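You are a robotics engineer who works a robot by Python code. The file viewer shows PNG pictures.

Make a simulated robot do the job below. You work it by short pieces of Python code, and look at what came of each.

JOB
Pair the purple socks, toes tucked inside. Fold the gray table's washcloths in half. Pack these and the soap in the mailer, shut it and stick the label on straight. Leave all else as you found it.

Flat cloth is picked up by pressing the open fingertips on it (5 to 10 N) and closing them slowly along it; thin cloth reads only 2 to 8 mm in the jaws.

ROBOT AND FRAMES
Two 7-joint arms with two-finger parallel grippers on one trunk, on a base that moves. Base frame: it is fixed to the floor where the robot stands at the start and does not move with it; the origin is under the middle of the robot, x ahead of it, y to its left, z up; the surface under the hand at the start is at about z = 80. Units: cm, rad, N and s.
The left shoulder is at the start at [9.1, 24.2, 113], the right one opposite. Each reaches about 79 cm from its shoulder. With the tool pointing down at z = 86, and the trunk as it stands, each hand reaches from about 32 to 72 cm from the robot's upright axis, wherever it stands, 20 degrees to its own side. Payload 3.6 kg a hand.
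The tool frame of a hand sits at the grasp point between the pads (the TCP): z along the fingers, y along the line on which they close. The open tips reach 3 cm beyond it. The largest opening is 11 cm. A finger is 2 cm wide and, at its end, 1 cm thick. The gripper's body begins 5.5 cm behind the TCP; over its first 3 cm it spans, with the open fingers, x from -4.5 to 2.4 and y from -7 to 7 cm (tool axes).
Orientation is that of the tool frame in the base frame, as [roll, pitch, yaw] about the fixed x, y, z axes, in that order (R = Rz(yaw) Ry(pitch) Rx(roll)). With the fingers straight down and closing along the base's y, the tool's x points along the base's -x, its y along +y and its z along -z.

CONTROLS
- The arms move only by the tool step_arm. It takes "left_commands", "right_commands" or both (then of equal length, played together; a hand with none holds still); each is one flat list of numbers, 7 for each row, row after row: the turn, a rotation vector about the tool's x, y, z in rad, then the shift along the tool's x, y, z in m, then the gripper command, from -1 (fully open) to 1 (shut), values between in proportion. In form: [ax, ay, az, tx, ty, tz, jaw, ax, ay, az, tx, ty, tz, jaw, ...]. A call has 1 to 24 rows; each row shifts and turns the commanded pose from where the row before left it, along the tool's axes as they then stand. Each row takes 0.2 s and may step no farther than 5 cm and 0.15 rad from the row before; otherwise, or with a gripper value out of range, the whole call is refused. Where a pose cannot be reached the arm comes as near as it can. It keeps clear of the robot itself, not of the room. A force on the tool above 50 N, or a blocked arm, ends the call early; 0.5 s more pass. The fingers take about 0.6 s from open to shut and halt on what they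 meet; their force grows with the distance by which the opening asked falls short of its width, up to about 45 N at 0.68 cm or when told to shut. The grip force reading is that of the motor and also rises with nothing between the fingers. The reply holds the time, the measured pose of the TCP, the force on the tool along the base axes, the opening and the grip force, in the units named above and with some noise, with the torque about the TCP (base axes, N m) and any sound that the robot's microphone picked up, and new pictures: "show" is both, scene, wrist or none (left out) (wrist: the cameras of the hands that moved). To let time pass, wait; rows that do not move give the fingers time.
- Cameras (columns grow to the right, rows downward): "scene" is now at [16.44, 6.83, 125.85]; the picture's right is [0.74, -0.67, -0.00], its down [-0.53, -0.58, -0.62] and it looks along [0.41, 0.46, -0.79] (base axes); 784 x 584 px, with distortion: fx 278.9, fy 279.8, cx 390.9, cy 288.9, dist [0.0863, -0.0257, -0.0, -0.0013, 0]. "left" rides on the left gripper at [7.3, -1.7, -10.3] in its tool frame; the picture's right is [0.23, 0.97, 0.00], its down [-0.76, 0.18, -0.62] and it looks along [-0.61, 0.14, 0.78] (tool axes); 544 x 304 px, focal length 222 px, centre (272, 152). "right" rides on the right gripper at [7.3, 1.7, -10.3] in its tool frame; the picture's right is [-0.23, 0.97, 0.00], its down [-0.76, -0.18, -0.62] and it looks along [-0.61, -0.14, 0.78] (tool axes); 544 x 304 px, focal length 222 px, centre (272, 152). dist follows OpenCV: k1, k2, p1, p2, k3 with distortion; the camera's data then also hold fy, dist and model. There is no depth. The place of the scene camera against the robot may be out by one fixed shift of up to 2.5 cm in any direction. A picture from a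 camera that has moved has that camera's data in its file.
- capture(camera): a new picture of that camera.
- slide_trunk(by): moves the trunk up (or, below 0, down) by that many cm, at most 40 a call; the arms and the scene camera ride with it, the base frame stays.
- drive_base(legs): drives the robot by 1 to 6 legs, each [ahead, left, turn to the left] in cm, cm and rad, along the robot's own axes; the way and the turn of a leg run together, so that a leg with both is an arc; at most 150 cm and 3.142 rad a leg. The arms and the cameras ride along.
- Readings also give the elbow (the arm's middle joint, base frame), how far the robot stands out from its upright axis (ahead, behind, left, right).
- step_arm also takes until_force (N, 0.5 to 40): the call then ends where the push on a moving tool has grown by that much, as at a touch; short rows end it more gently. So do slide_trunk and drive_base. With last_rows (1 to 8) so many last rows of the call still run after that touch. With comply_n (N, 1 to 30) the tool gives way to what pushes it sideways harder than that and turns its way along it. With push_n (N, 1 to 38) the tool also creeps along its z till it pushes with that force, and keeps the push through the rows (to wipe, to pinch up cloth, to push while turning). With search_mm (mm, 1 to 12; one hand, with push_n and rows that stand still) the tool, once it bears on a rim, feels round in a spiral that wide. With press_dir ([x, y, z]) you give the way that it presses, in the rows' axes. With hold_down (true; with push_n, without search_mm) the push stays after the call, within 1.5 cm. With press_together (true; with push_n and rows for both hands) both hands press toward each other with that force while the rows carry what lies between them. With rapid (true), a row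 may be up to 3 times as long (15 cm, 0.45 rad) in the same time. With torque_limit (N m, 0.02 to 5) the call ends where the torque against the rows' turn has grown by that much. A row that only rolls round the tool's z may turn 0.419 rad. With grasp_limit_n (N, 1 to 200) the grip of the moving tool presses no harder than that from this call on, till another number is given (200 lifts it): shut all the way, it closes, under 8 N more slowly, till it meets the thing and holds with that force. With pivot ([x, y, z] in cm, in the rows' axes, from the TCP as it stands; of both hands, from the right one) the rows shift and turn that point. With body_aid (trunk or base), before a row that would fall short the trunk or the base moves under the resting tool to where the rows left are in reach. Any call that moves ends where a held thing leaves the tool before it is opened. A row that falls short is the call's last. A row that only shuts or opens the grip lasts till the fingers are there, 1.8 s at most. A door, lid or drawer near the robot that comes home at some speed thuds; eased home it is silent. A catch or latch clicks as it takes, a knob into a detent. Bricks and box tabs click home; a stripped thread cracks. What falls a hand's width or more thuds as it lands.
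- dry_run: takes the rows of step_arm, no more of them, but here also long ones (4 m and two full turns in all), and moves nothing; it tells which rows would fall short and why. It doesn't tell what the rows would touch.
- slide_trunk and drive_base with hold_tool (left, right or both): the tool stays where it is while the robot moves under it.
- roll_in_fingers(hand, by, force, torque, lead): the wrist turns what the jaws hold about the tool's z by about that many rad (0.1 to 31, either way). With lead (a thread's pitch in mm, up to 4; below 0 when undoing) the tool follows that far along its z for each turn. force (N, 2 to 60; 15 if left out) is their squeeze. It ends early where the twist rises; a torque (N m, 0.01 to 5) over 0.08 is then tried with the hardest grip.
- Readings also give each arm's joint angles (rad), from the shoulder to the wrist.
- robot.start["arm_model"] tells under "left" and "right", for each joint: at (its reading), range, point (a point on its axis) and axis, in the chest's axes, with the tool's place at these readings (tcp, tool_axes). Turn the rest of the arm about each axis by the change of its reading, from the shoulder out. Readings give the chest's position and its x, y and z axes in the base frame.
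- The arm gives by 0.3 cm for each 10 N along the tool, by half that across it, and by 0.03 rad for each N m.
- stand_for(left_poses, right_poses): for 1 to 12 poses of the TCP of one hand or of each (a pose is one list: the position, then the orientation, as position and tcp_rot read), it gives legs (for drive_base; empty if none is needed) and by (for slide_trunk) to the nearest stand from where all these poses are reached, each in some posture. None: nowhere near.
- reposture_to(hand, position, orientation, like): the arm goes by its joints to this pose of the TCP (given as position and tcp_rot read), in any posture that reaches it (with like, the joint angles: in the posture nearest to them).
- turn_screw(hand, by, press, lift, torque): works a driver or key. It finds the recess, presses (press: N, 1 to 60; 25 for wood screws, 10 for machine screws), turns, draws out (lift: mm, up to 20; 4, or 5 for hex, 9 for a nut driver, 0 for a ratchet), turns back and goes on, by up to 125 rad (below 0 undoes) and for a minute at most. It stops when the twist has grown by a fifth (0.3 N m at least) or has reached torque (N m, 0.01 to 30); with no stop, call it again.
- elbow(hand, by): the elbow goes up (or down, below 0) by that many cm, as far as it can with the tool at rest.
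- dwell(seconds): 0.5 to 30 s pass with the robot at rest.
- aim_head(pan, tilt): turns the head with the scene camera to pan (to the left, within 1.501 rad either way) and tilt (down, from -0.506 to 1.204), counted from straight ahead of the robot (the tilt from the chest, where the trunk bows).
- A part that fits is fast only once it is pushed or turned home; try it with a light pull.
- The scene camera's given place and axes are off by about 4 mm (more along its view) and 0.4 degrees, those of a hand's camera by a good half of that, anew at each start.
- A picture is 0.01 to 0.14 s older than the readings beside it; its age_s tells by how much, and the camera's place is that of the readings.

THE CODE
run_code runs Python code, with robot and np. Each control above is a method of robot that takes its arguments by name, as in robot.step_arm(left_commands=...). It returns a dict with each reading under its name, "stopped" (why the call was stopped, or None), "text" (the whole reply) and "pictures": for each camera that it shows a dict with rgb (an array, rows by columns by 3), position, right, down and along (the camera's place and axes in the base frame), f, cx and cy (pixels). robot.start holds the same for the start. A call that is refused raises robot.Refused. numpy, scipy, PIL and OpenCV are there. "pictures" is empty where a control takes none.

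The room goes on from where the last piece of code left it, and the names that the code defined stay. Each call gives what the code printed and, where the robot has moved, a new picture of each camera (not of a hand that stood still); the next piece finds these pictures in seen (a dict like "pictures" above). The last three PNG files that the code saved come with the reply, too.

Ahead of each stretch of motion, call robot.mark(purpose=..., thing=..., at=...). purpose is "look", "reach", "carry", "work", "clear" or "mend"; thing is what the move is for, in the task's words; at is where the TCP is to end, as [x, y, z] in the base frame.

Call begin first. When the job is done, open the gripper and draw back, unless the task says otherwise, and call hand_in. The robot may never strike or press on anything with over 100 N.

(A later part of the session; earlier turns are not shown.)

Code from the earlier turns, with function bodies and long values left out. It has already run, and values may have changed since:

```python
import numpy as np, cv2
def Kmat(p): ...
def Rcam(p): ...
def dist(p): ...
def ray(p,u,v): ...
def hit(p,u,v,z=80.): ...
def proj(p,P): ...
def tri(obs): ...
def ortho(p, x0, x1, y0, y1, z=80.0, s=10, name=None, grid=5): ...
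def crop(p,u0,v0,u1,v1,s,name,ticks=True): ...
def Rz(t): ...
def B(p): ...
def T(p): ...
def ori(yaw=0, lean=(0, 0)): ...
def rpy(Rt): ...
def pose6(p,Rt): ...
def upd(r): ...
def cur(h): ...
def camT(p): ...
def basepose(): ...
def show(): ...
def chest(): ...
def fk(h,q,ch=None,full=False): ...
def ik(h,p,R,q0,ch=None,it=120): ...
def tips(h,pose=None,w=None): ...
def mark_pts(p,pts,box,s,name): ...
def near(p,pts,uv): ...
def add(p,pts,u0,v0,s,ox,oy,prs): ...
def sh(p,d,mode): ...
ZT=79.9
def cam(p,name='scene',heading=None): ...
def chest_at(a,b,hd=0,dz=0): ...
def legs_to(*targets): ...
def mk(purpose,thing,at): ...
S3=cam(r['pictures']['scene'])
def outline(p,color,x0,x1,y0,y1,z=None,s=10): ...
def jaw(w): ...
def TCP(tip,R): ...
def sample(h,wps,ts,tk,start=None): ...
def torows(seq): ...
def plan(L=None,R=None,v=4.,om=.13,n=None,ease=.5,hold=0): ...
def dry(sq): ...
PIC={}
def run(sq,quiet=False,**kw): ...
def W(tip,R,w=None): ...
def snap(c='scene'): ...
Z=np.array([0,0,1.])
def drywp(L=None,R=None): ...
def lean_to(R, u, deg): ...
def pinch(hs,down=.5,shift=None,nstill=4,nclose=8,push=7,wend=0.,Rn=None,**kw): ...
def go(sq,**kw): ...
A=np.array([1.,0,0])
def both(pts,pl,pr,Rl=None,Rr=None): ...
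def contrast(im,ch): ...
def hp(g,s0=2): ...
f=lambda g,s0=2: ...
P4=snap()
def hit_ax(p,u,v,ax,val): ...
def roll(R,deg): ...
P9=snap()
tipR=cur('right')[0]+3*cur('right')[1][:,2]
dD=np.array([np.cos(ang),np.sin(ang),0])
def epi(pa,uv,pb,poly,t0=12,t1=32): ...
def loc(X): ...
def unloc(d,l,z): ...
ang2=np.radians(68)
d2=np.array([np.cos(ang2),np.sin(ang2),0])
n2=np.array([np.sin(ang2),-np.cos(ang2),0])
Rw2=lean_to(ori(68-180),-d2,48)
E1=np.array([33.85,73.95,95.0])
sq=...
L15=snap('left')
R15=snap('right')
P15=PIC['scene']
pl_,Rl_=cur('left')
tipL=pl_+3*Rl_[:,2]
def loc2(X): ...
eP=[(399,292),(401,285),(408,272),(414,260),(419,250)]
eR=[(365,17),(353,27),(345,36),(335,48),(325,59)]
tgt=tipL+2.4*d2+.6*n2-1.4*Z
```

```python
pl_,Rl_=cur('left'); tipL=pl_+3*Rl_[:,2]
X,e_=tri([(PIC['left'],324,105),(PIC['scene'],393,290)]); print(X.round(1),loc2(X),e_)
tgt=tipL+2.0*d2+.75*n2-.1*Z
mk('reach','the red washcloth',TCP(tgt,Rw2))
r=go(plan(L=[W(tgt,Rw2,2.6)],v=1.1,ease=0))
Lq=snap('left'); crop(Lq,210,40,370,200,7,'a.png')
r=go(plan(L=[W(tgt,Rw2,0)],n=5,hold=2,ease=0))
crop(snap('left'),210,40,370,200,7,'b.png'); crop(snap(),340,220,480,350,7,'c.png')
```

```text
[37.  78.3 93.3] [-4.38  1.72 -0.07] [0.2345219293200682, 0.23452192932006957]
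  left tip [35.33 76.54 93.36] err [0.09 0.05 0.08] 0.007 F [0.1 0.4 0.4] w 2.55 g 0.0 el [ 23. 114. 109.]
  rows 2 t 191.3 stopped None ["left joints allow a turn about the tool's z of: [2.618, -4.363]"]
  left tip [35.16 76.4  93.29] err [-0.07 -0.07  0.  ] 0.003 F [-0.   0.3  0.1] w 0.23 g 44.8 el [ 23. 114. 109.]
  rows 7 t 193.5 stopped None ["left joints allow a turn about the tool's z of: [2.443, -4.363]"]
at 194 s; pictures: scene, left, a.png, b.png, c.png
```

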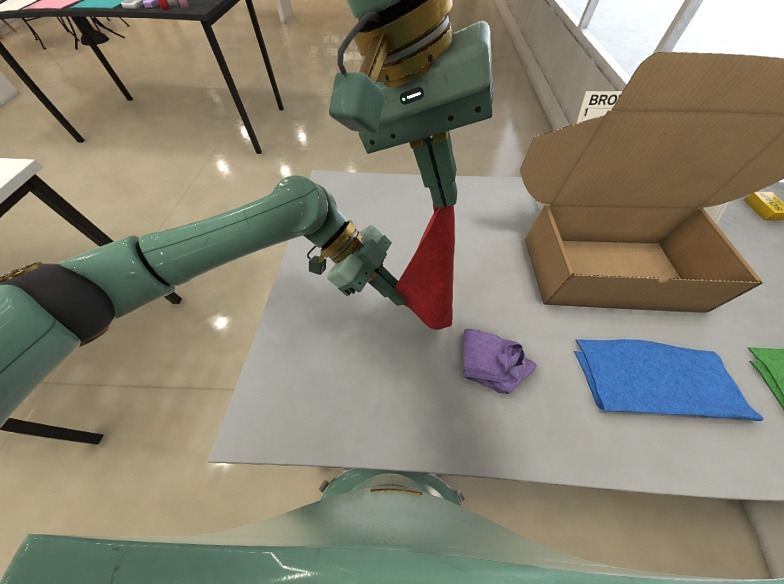

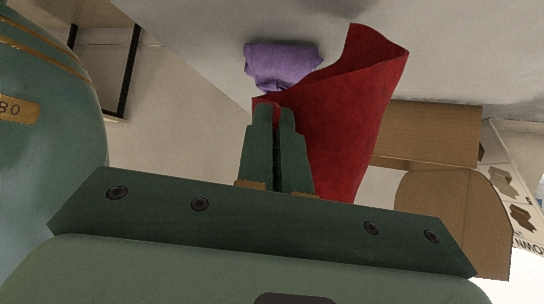

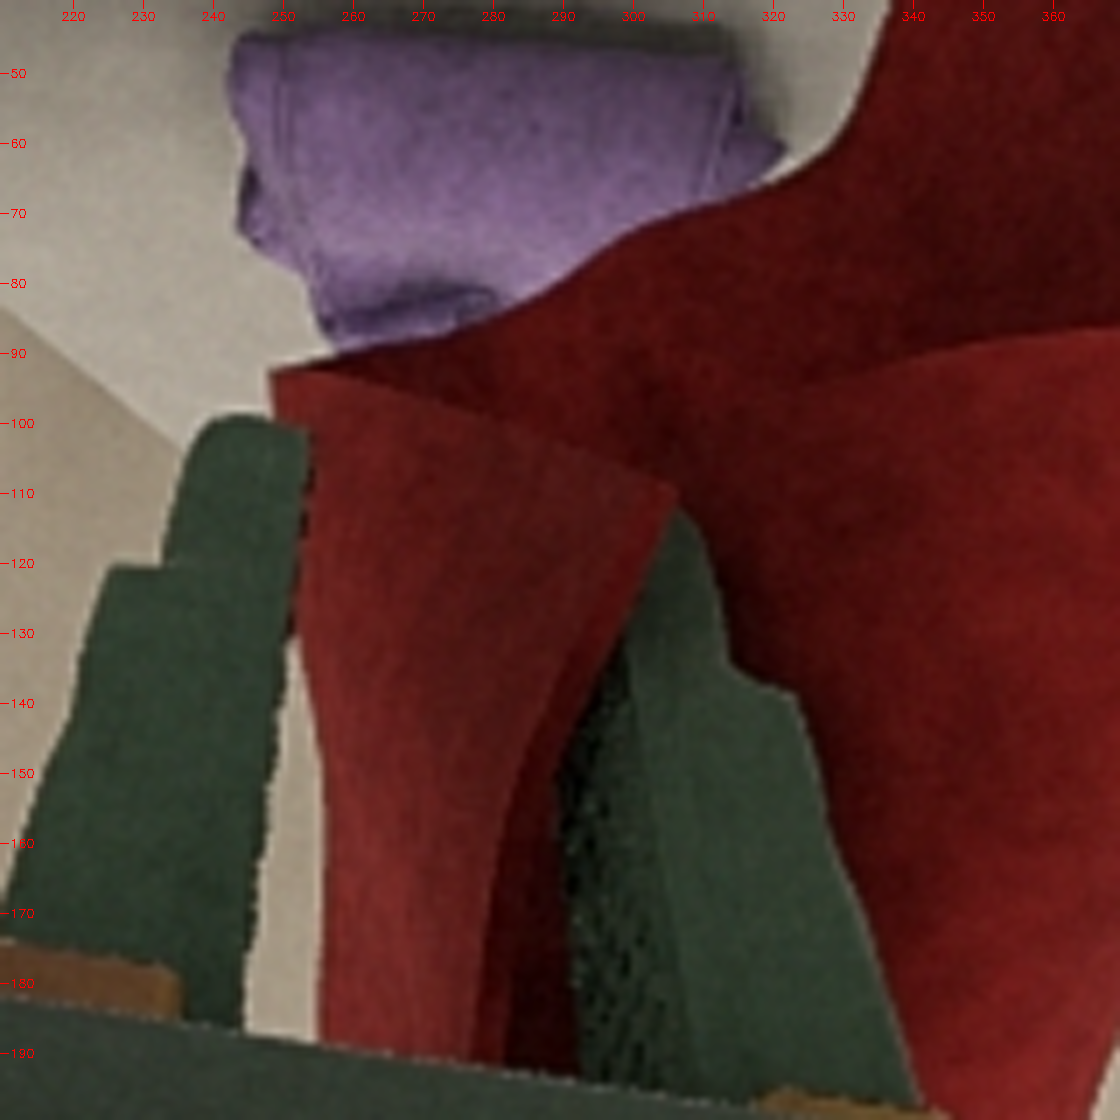

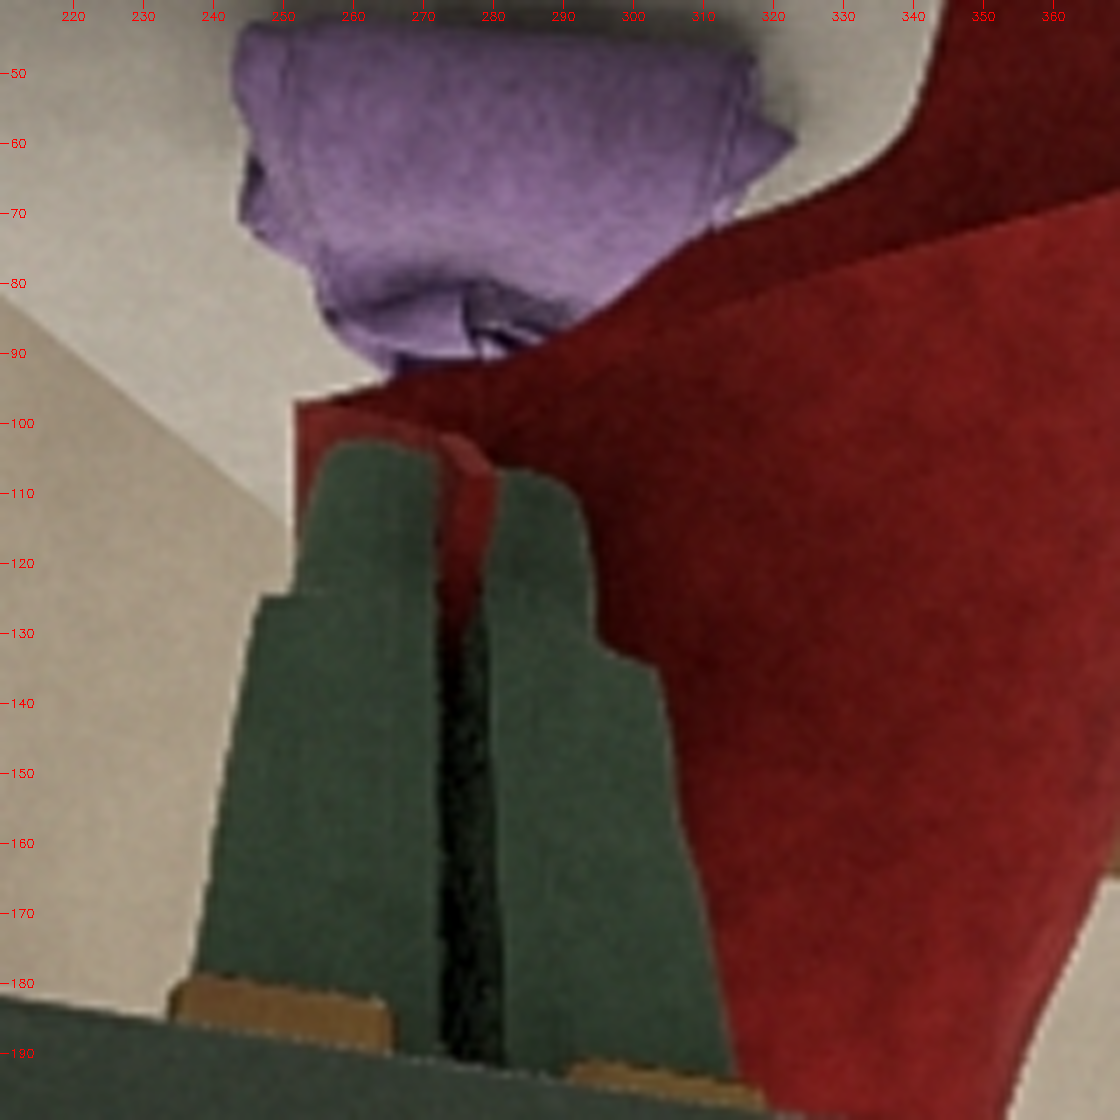

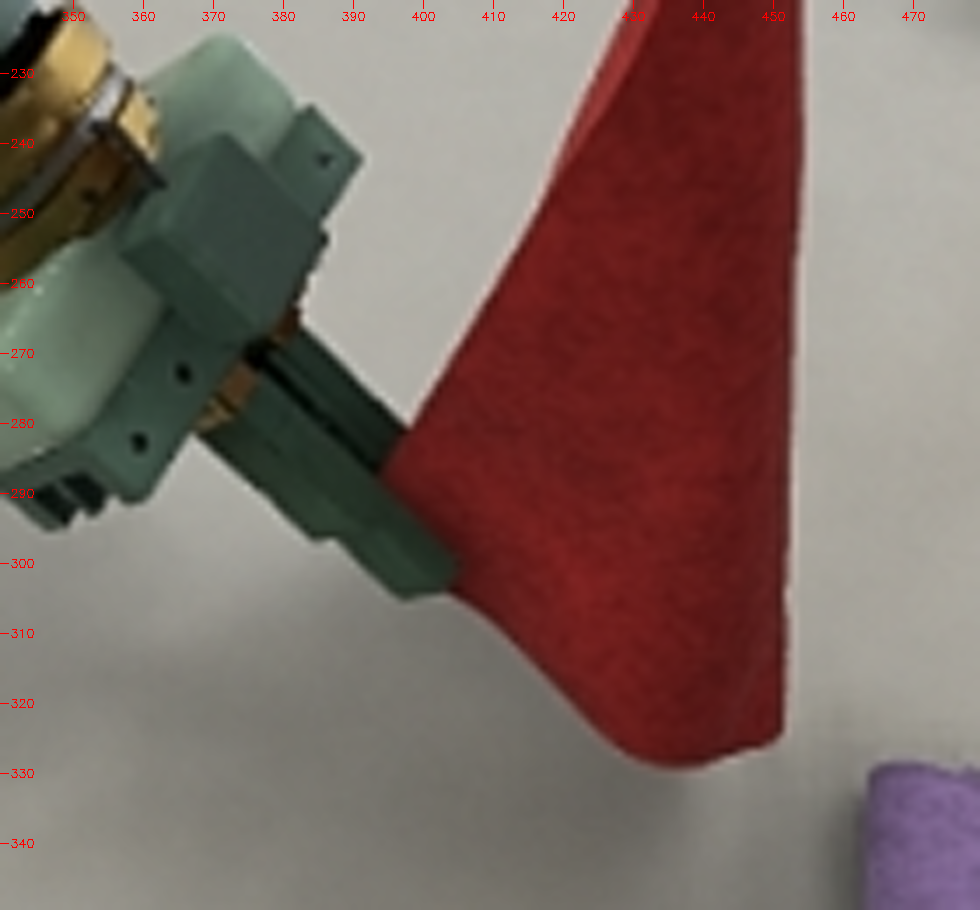

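```python
mk('work','spread the red washcloth',[47,89,112])
RLs=lean_to(ori(-90),[0,1,0],8); RRs=ori(-25)
sq=plan(L=[W([38,83.3,97.5],lean_to(ori(-104),[-.25,-1,0],28)),W([43,87.3,104],lean_to(ori(-95),[0,-1,0],6)),W([47,88.7,109],RLs)],
        R=[W([38,70.5,113.5],lean_to(ori(-12),[0,-1,0],14)),W([43,69,111.5],lean_to(ori(-19),[0,-1,0],5)),W([47,68.6,110],RRs)],v=1.6,om=.1)
r=go(sq); robot.dwell(seconds=.8)
P=snap(); crop(P,260,130,520,380,4,'a.png')
```

```text
left tip [ 47.04  88.72 108.98] err [ 0.05  0.02 -0.02] 0.004 F [ 0.1  0.1 -0.5] w 0.23 g 45.1 el [ 29. 108. 130.]
  right tip [ 47.01  68.61 109.99] err [ 0.02  0.02 -0.01] 0.004 F [ 0.3 -0.2  0. ] w 0.26 g 45.3 el [ 28.  47. 133.]
  rows 15 t 197.5 stopped None ["left joints allow a turn about the tool's z of: [3.665, -3.316]", "right joints allow a turn about the tool's z of: [5.76, -0.698]"]
at 198 s; pictures: scene, right, left, a.png
```

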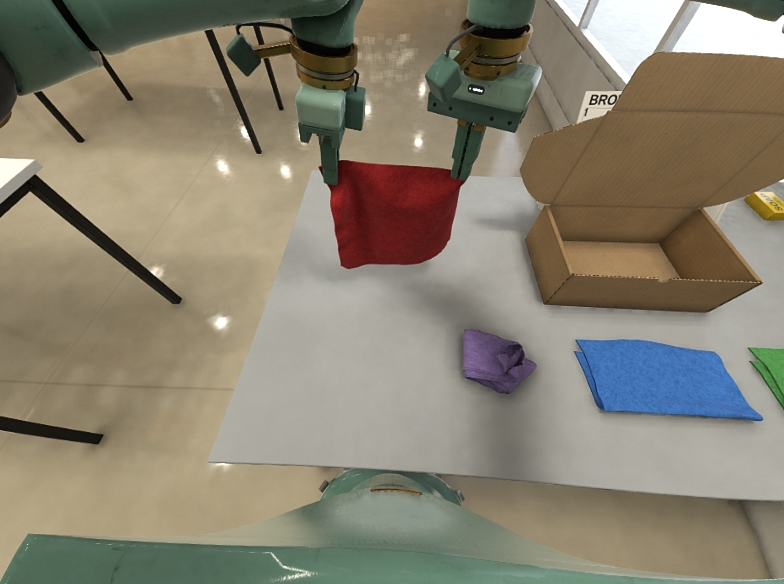

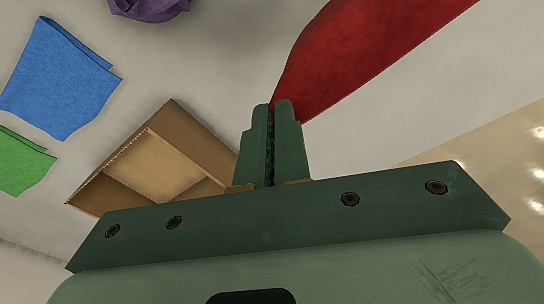

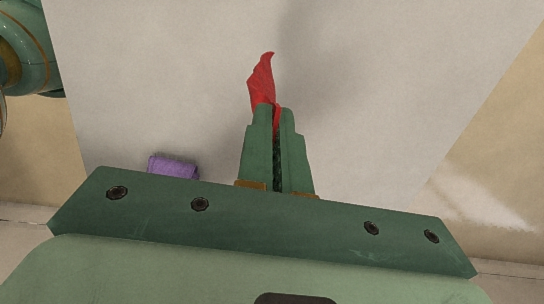

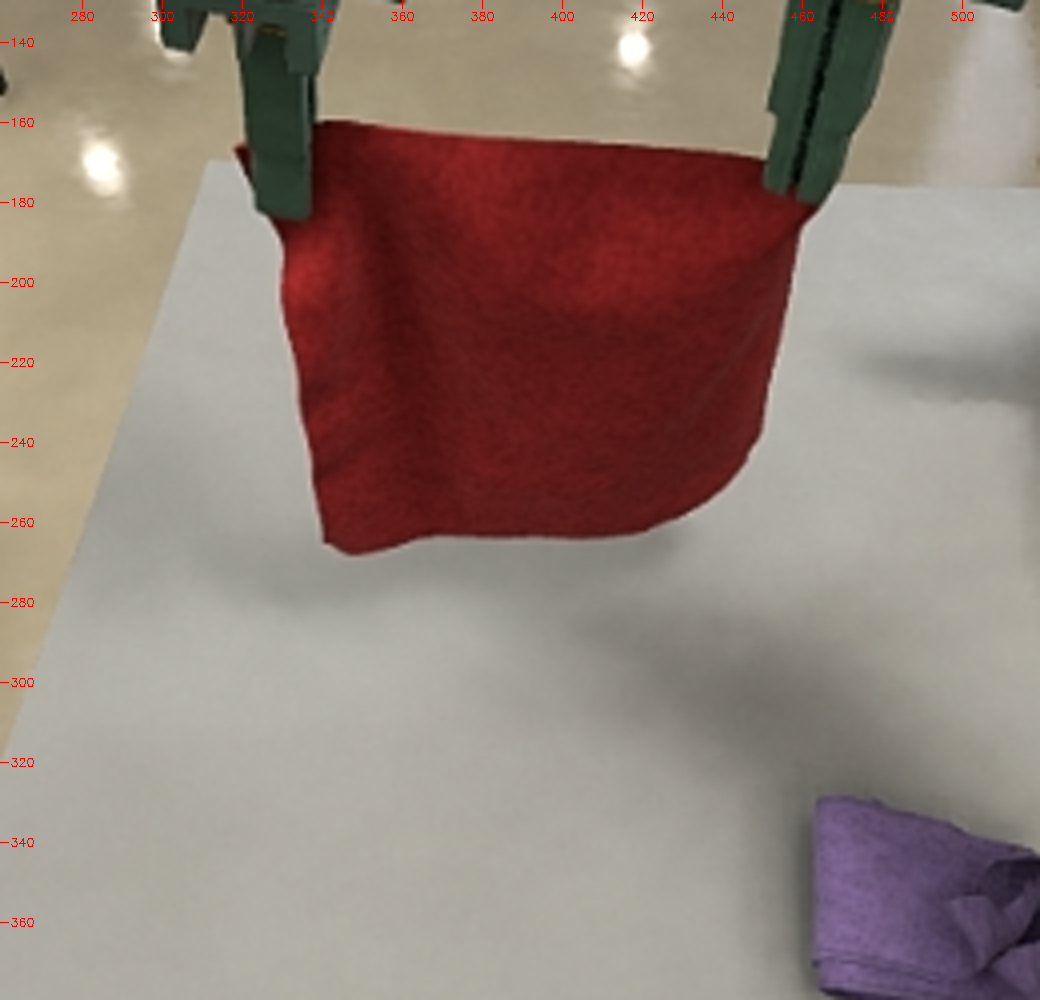

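```python
Lq=snap('left'); print(tri([(P,340.5,265),(Lq,273,53)]))
for uv in[(400,263),(420,262),(440,252),(450,238)]: print(hit_ax(P,*uv,0,47.5).round(1))
mk('work','fold the red washcloth in half',[51,89,109])
RRs=ori(-85)
sq=plan(L=[W([51,88.8,106.3],RLs)],R=[W([51,68.4,107.3],RRs)],v=1.2,om=.1,ease=.9)
r=go(sq); robot.dwell(seconds=.8)
P=snap(); crop(P,260,130,520,330,4,'a.png'); crop(snap('right'),170,0,370,150,5,'b.png')
```

```text
(array([47.3389656 , 90.37195404, 86.80809379]), [0.2932681822998934, 0.29326818229991825])
[47.5 77.3 88. ]
[47.5 72.9 88.6]
[47.5 69.1 92.1]
[47.5 67.8 96.2]
  left tip [ 51.03  88.76 106.26] err [ 0.02 -0.04 -0.04] 0.003 F [ 0.4 -0.2 -0.2] w 0.23 g 45.3 el [ 30. 105. 127.]
  right tip [ 50.98  68.42 107.29] err [-0.03  0.02 -0.01] 0.004 F [ 0.4  0.1 -0.2] w 0.26 g 45.2 el [ 29.  49. 131.]
  rows 11 t 202.8 stopped None ["left joints allow a turn about the tool's z of: [3.316, -3.491]", "right joints allow a turn about the tool's z of: [4.538, -1.571]"]
at 204 s; pictures: scene, right, left, a.png, b.png
```

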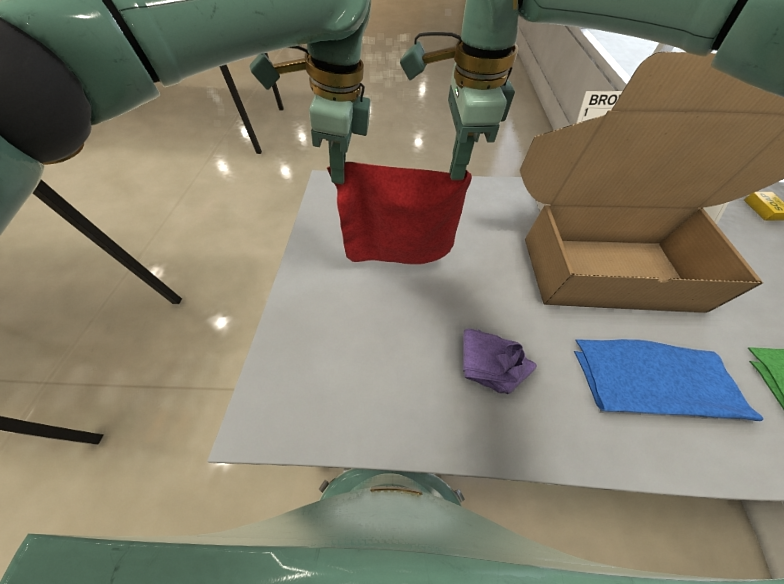

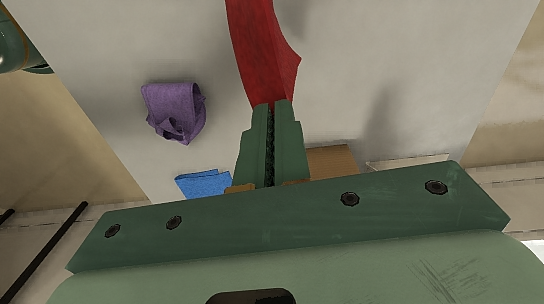

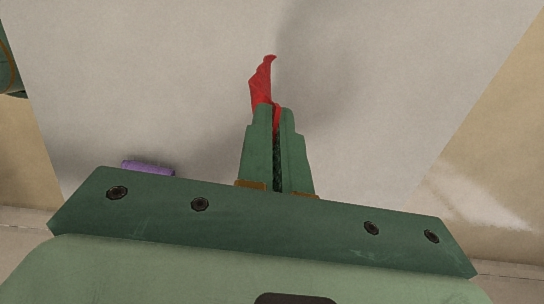

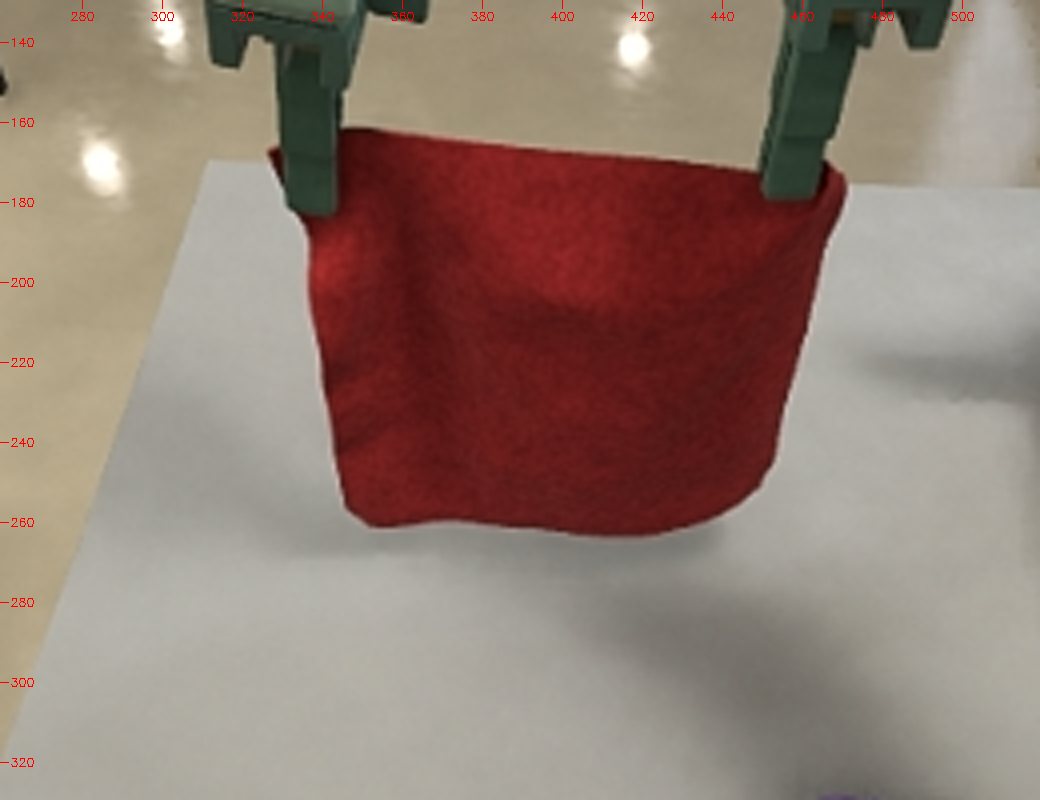

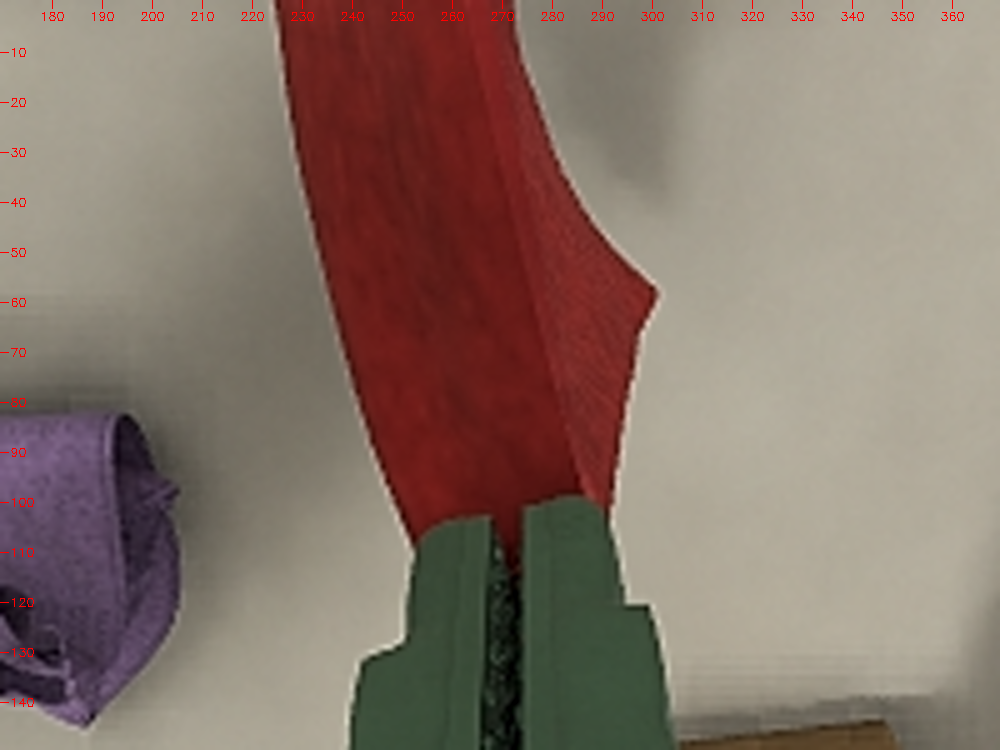

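```python
mk('work','fold the red washcloth in half',[37,89,94])
RLs2=lean_to(ori(-90),[0,1,0],5)
sq=plan(L=[W([49.5,88.8,102.3],RLs),W([44,88.9,97.3],RLs),W([36.5,89,90.5],RLs2)],R=[W([49.5,68.4,103.5],RRs),W([44,68.4,98.6],RRs),W([36.5,68.4,91.8],RRs)],v=1.7)
r=go(sq)
P=snap(); ortho(P,28,62,58,100,z=ZT+.2,s=25,name='a.png',grid=2); Lq=snap('left'); Rq=snap('right')
ortho(Lq,28,62,58,100,z=ZT+.2,s=25,name='b.png',grid=2); ortho(Rq,28,62,58,100,z=ZT+.2,s=25,name='c.png',grid=2);
```

```text
left tip [36.44 88.99 90.52] err [-0.05 -0.    0.02] 0.002 F [ 0.5 -0.8 -0.2] w 0.23 g 44.8 el [ 27. 114. 119.]
  right tip [36.52 68.39 91.88] err [ 0.02 -0.02  0.08] 0.004 F [0.6 0.6 0. ] w 0.26 g 45.1 el [ 28.  42. 122.]
  rows 13 t 206.7 stopped None ["left joints allow a turn about the tool's z of: [3.491, -2.793]", "right joints allow a turn about the tool's z of: [4.189, -2.269]"]
at 207 s; pictures: scene, right, left, a.png, b.png, c.png
```

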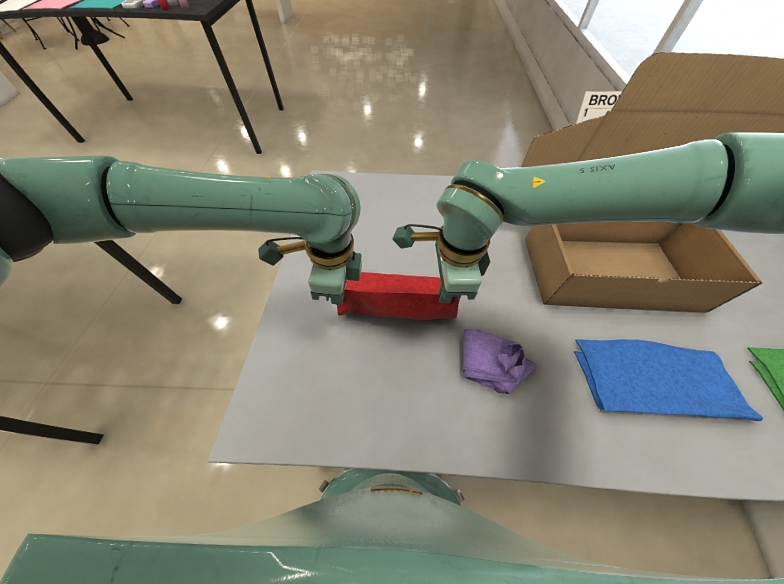

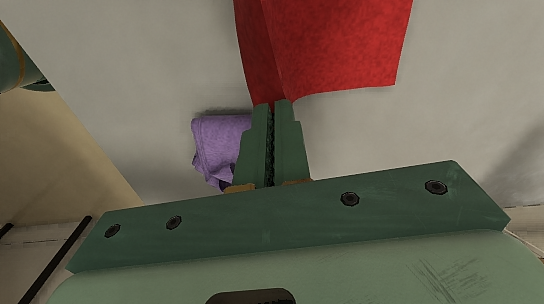

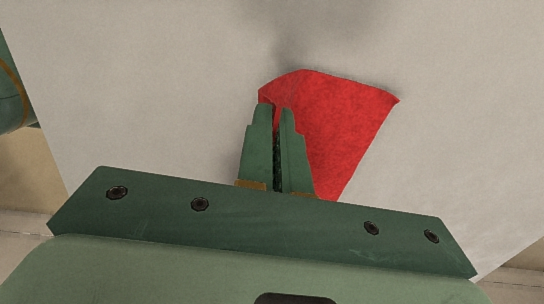

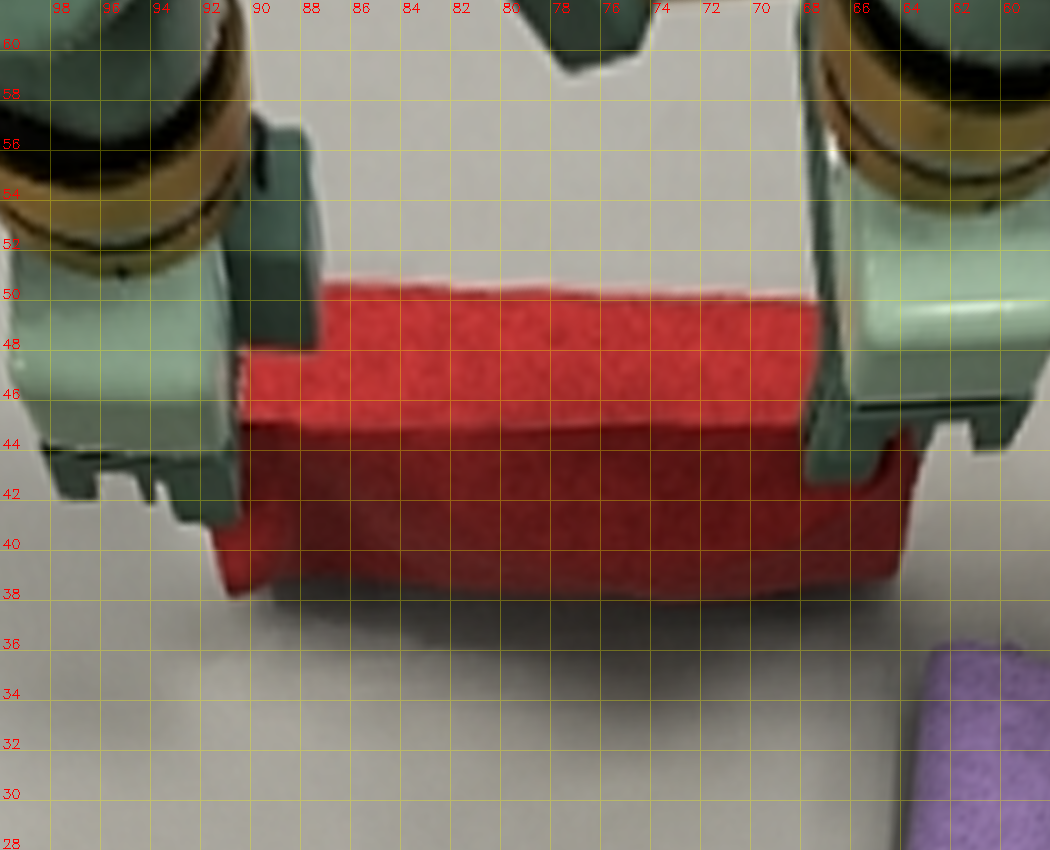

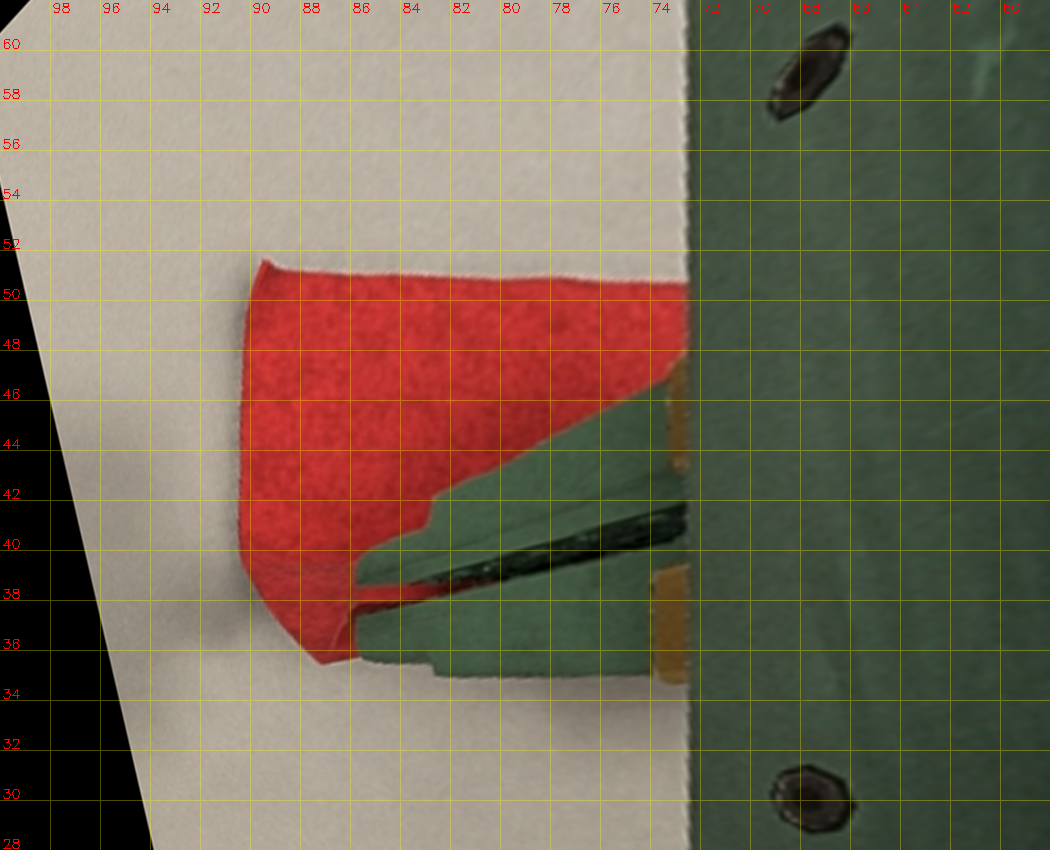

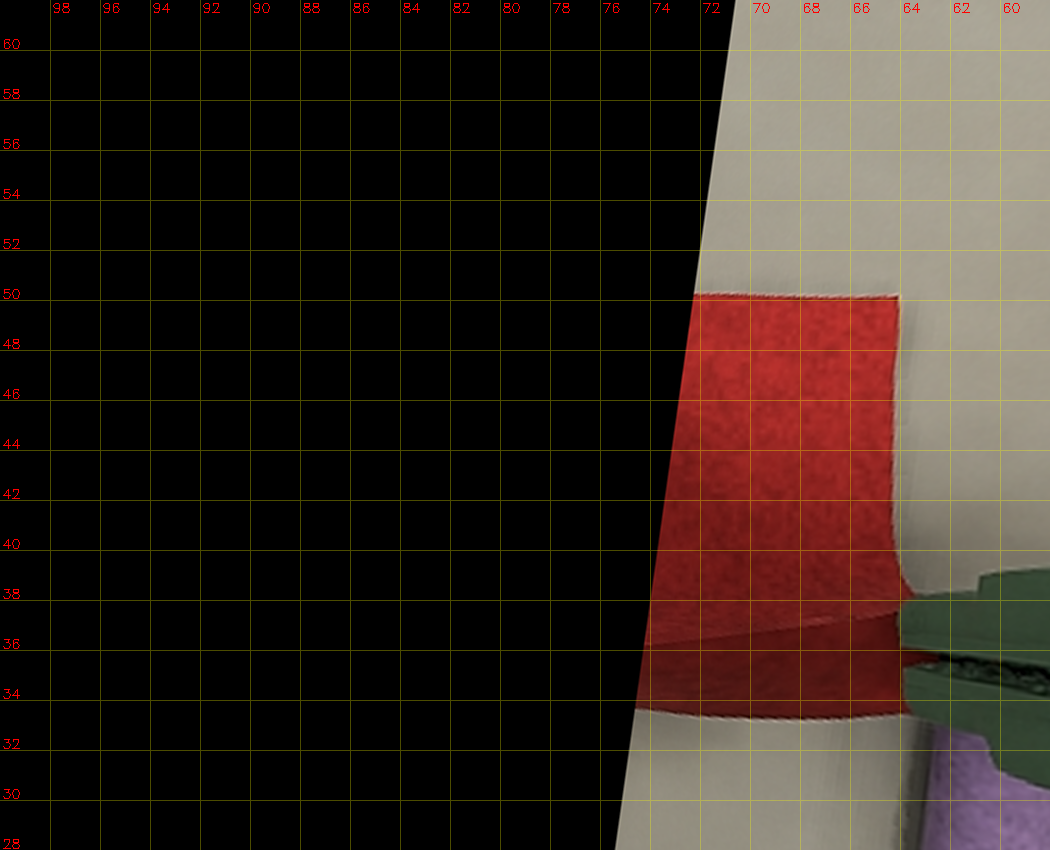

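```python
mk('work','fold the red washcloth in half',[49,88.7,84])
r=upd(robot.slide_trunk(by=-10,hold_tool='both')); show()
def Ll(d): return lean_to(ori(-90),-A,d)
def Lr(d): return lean_to(ori(-86),-A,d)
sq=plan(L=[W([41,88.9,89.3],Ll(8)),W([45.5,88.8,85.6],Ll(16)),W([47.9,88.8,81.6],Ll(22))],R=[W([41.3,68.3,90.6],Lr(8)),W([46.3,68.1,86.3],Lr(15)),W([48.9,68.0,81.7],Lr(19))],v=1.6)
r=go(sq)
P=snap(); ortho(P,28,62,58,100,z=ZT+.3,s=25,name='a.png',grid=2); crop(snap('left'),170,20,420,200,4,'b.png'); crop(snap('right'),130,0,380,180,4,'c.png')
```

```text
left p [36.5  88.69 93.58] z [ 0.    0.08 -1.  ] y [1. 0. 0.] F [ 0.1 -0.6  0. ] w 0.23 g 44.9 q [ 1.86  0.58 -1.7   2.02  2.2  -1.88  0.46] el [ 30. 115. 116.]
right p [36.57 68.44 94.88] z [-0.  0. -1.] y [ 1.    0.09 -0.  ] F [0.1 0.9 0. ] w 0.26 g 44.4 q [ 1.95  0.48 -1.76  1.96 -1.97  1.7  -0.71] el [ 31.  40. 118.]
base [-7.0550e+00  7.6058e+01  1.0000e-03] chest [1.000e-01 7.620e+01 1.136e+02] clock 208.9 stopped None
  left tip [47.84 88.78 81.51] err [-0.07 -0.01 -0.08] 0.004 F [ 0.1 -2.2 -0.2] w 0.23 g 45.1 el [ 32. 105. 108.]
  right tip [48.84 67.92 81.65] err [-0.08 -0.09 -0.05] 0.008 F [0.3 2.2 0.4] w 0.26 g 45.3 el [ 33.  52. 111.]
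  rows 12 t 211.7 stopped None ["left joints allow a turn about the tool's z of: [3.316, -3.491]", "right joints allow a turn about the tool's z of: [4.538, -1.396]"]
at 212 s; pictures: scene, right, left, a.png, b.png, c.png
```

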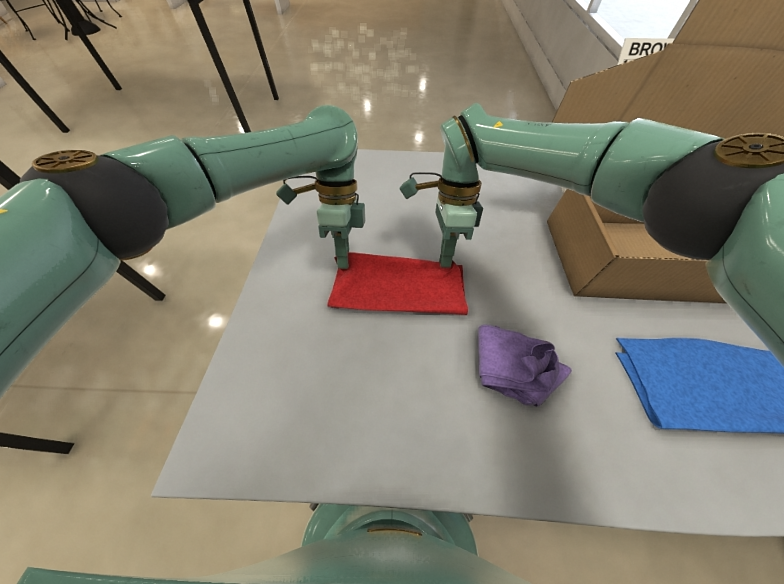

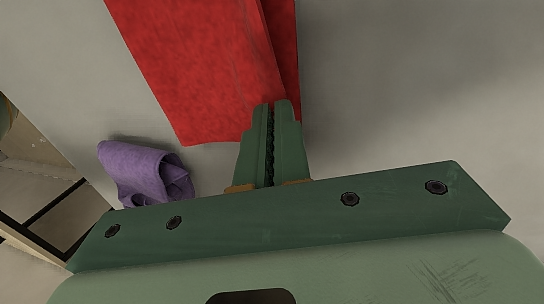

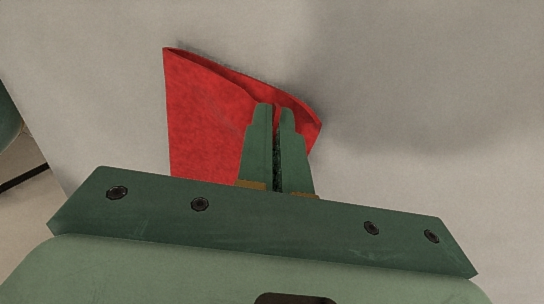

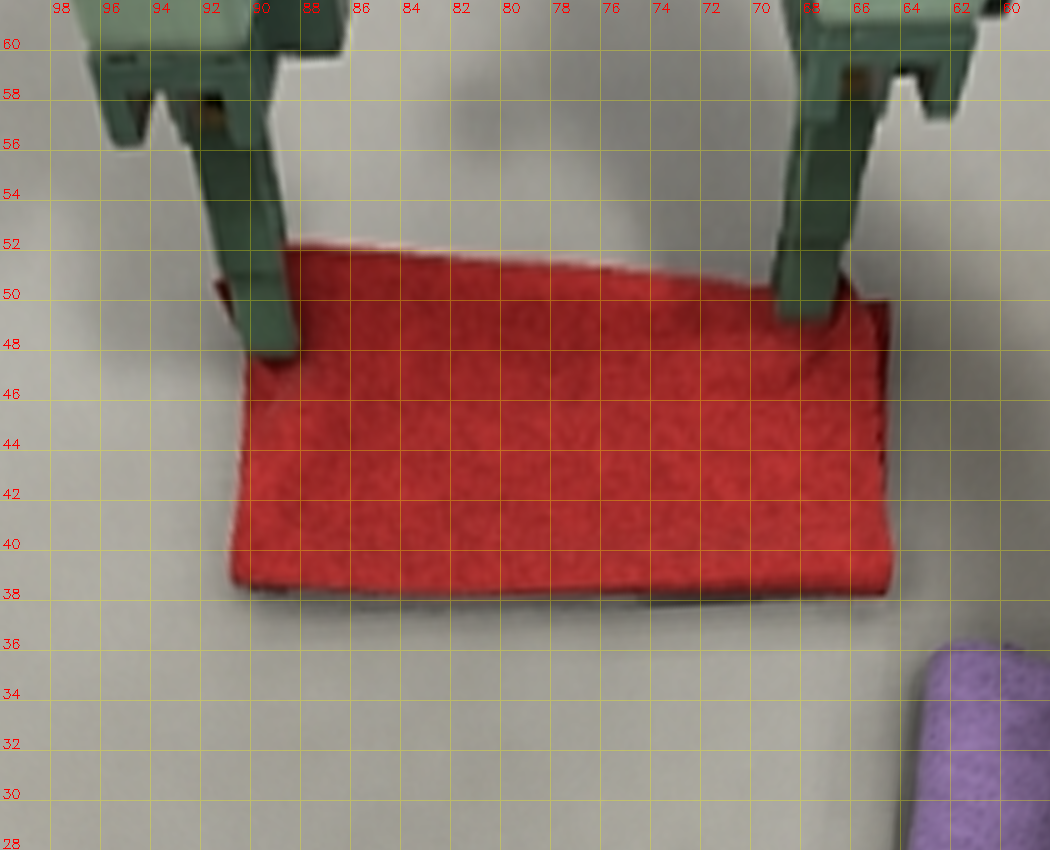

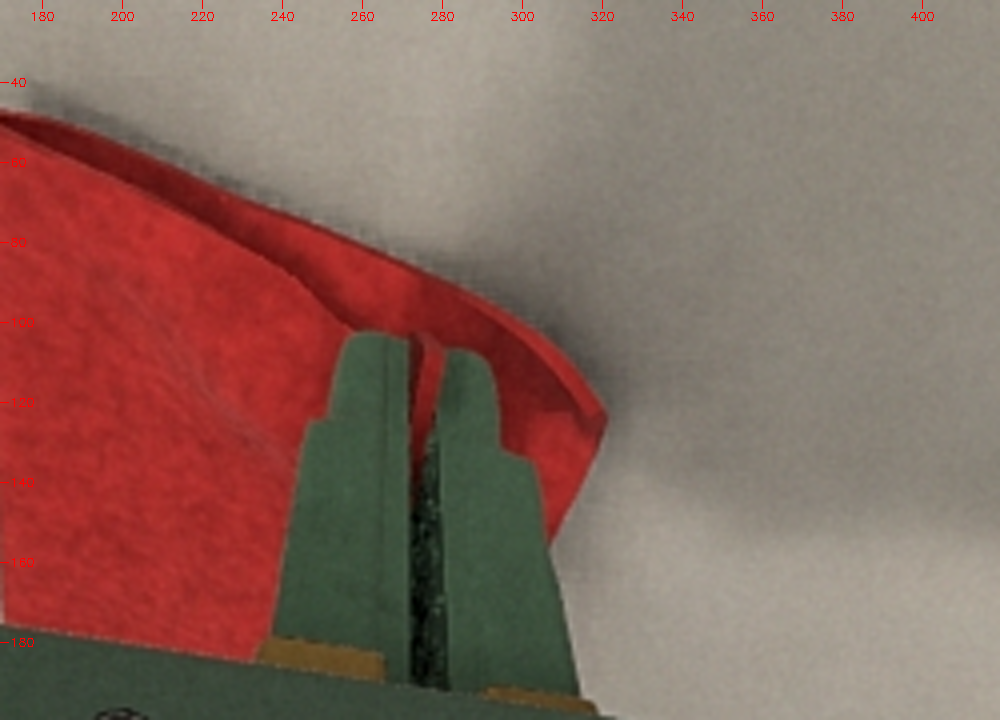

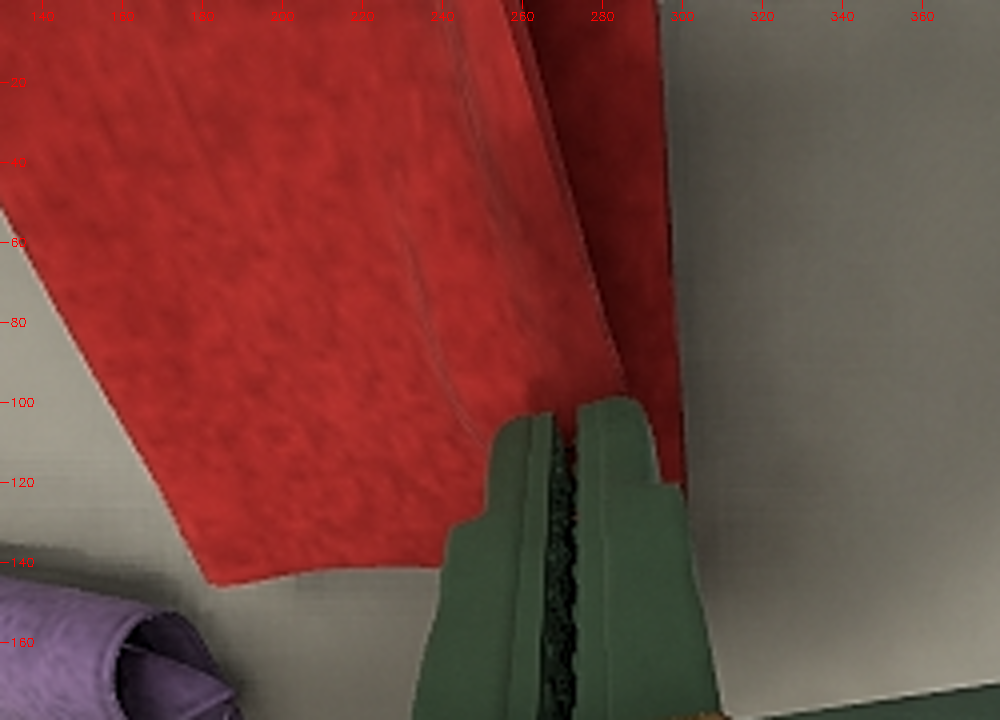

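```python
mk('clear','the red washcloth',[45,88.3,90])
sq=plan(L=[W([47.9,88.7,81.4],Ll(22),1.2),W([48.6,88.7,81.4],Ll(22),2.4),W([50.6,88.7,82.6],Ll(17),2.6),W([50,88.5,86],Ll(9),3.2),W([43,88.2,86.5],Ll(-2),3.8)],
        R=[W([48.9,68.1,81.4],Lr(19),1.2),W([49.3,67.7,81.3],Lr(19),2.4),W([50.6,66.8,82.5],Lr(15),2.6),W([50,67,86],Lr(8),3.2),W([43,67.8,86.5],lean_to(ori(-90),A,2),3.8)],v=2,ease=.2,n=12)
r=go(sq)
P=snap(); ortho(P,32,56,60,94,z=ZT+.4,s=30,name='a.png',grid=2)
ortho(snap('left'),32,56,78,94,z=ZT+.4,s=30,name='b.png',grid=1); ortho(snap('right'),32,56,60,76,z=ZT+.4,s=30,name='c.png',grid=1);
```

```text
left tip [43.06 88.27 86.55] err [0.08 0.05 0.05] 0.011 F [ 0.4  0.1 -0.3] w 3.85 g 0.1 el [ 30. 114. 112.]
  right tip [43.03 67.8  86.51] err [0.05 0.01 0.01] 0.008 F [ 0.4  0.1 -0.1] w 3.85 g 0.1 el [ 32.  42. 115.]
  rows 12 t 214.6 stopped None ["left joints allow a turn about the tool's z of: [3.665, -3.316]", "right joints allow a turn about the tool's z of: [4.189, -2.269]"]
at 215 s; pictures: scene, right, left, a.png, b.png, c.png
```

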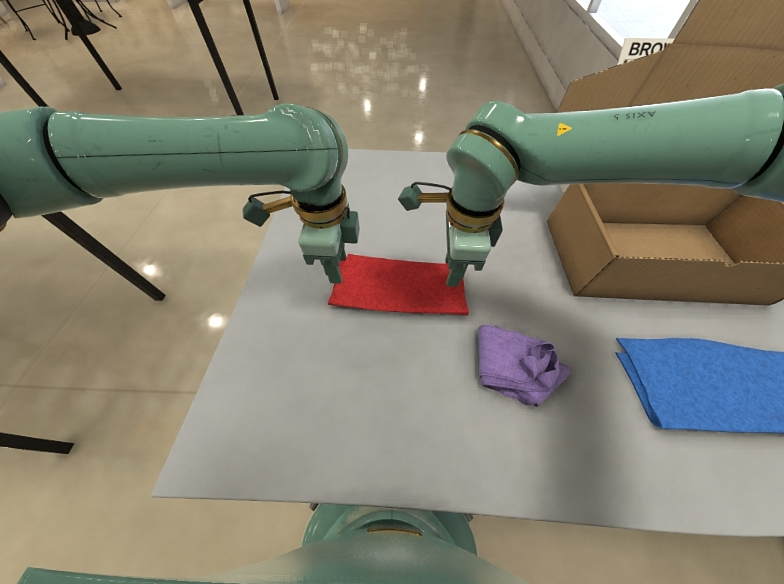

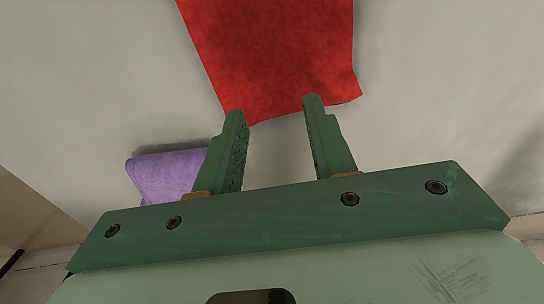

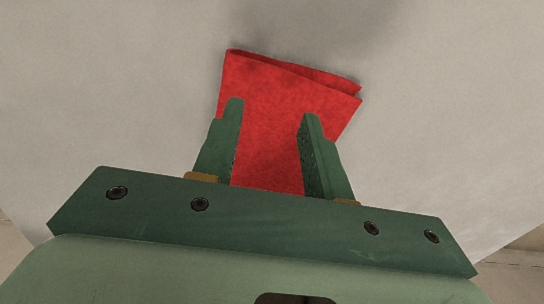

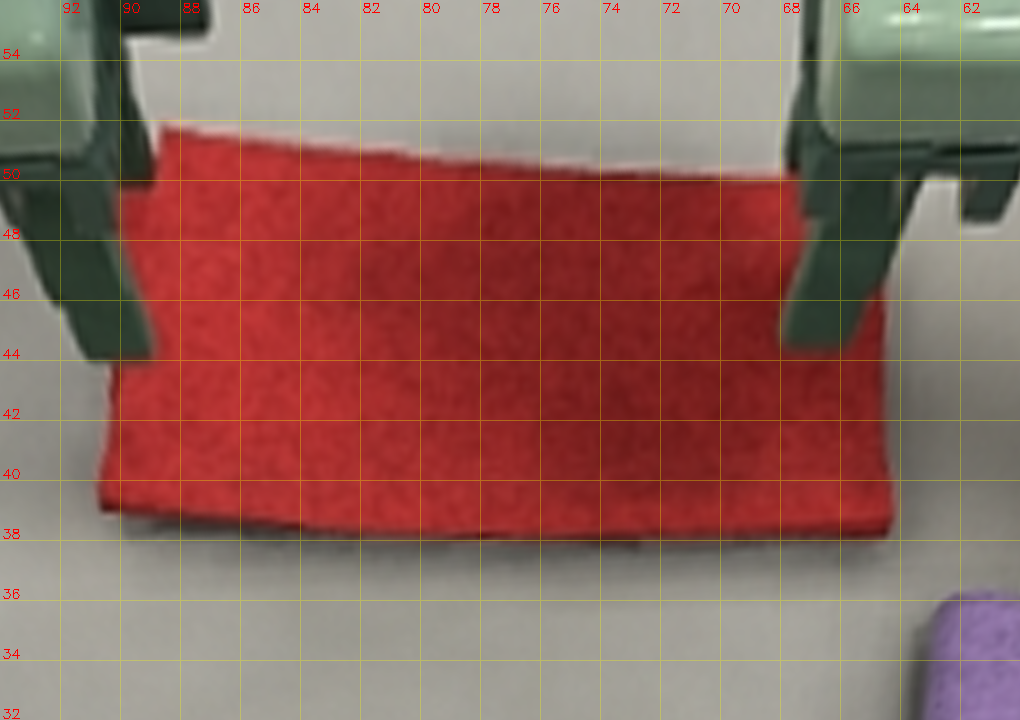

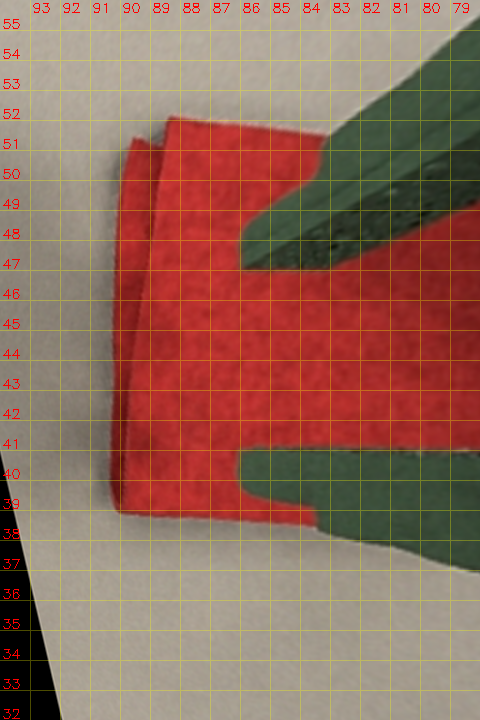

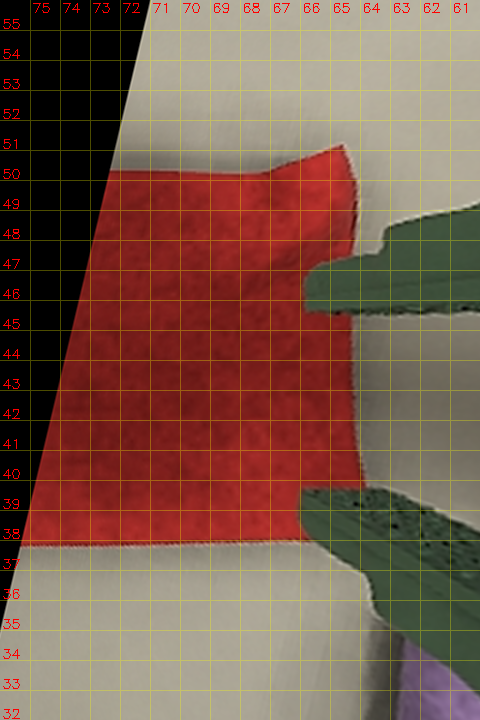

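```python
crop(P4,80,0,460,290,3.6,'a.png'); crop(P9,500,20,784,300,4,'b.png'); crop(S3,470,0,784,300,4,'c.png')
```

```text
at 215 s; pictures: a.png, b.png, c.png
```

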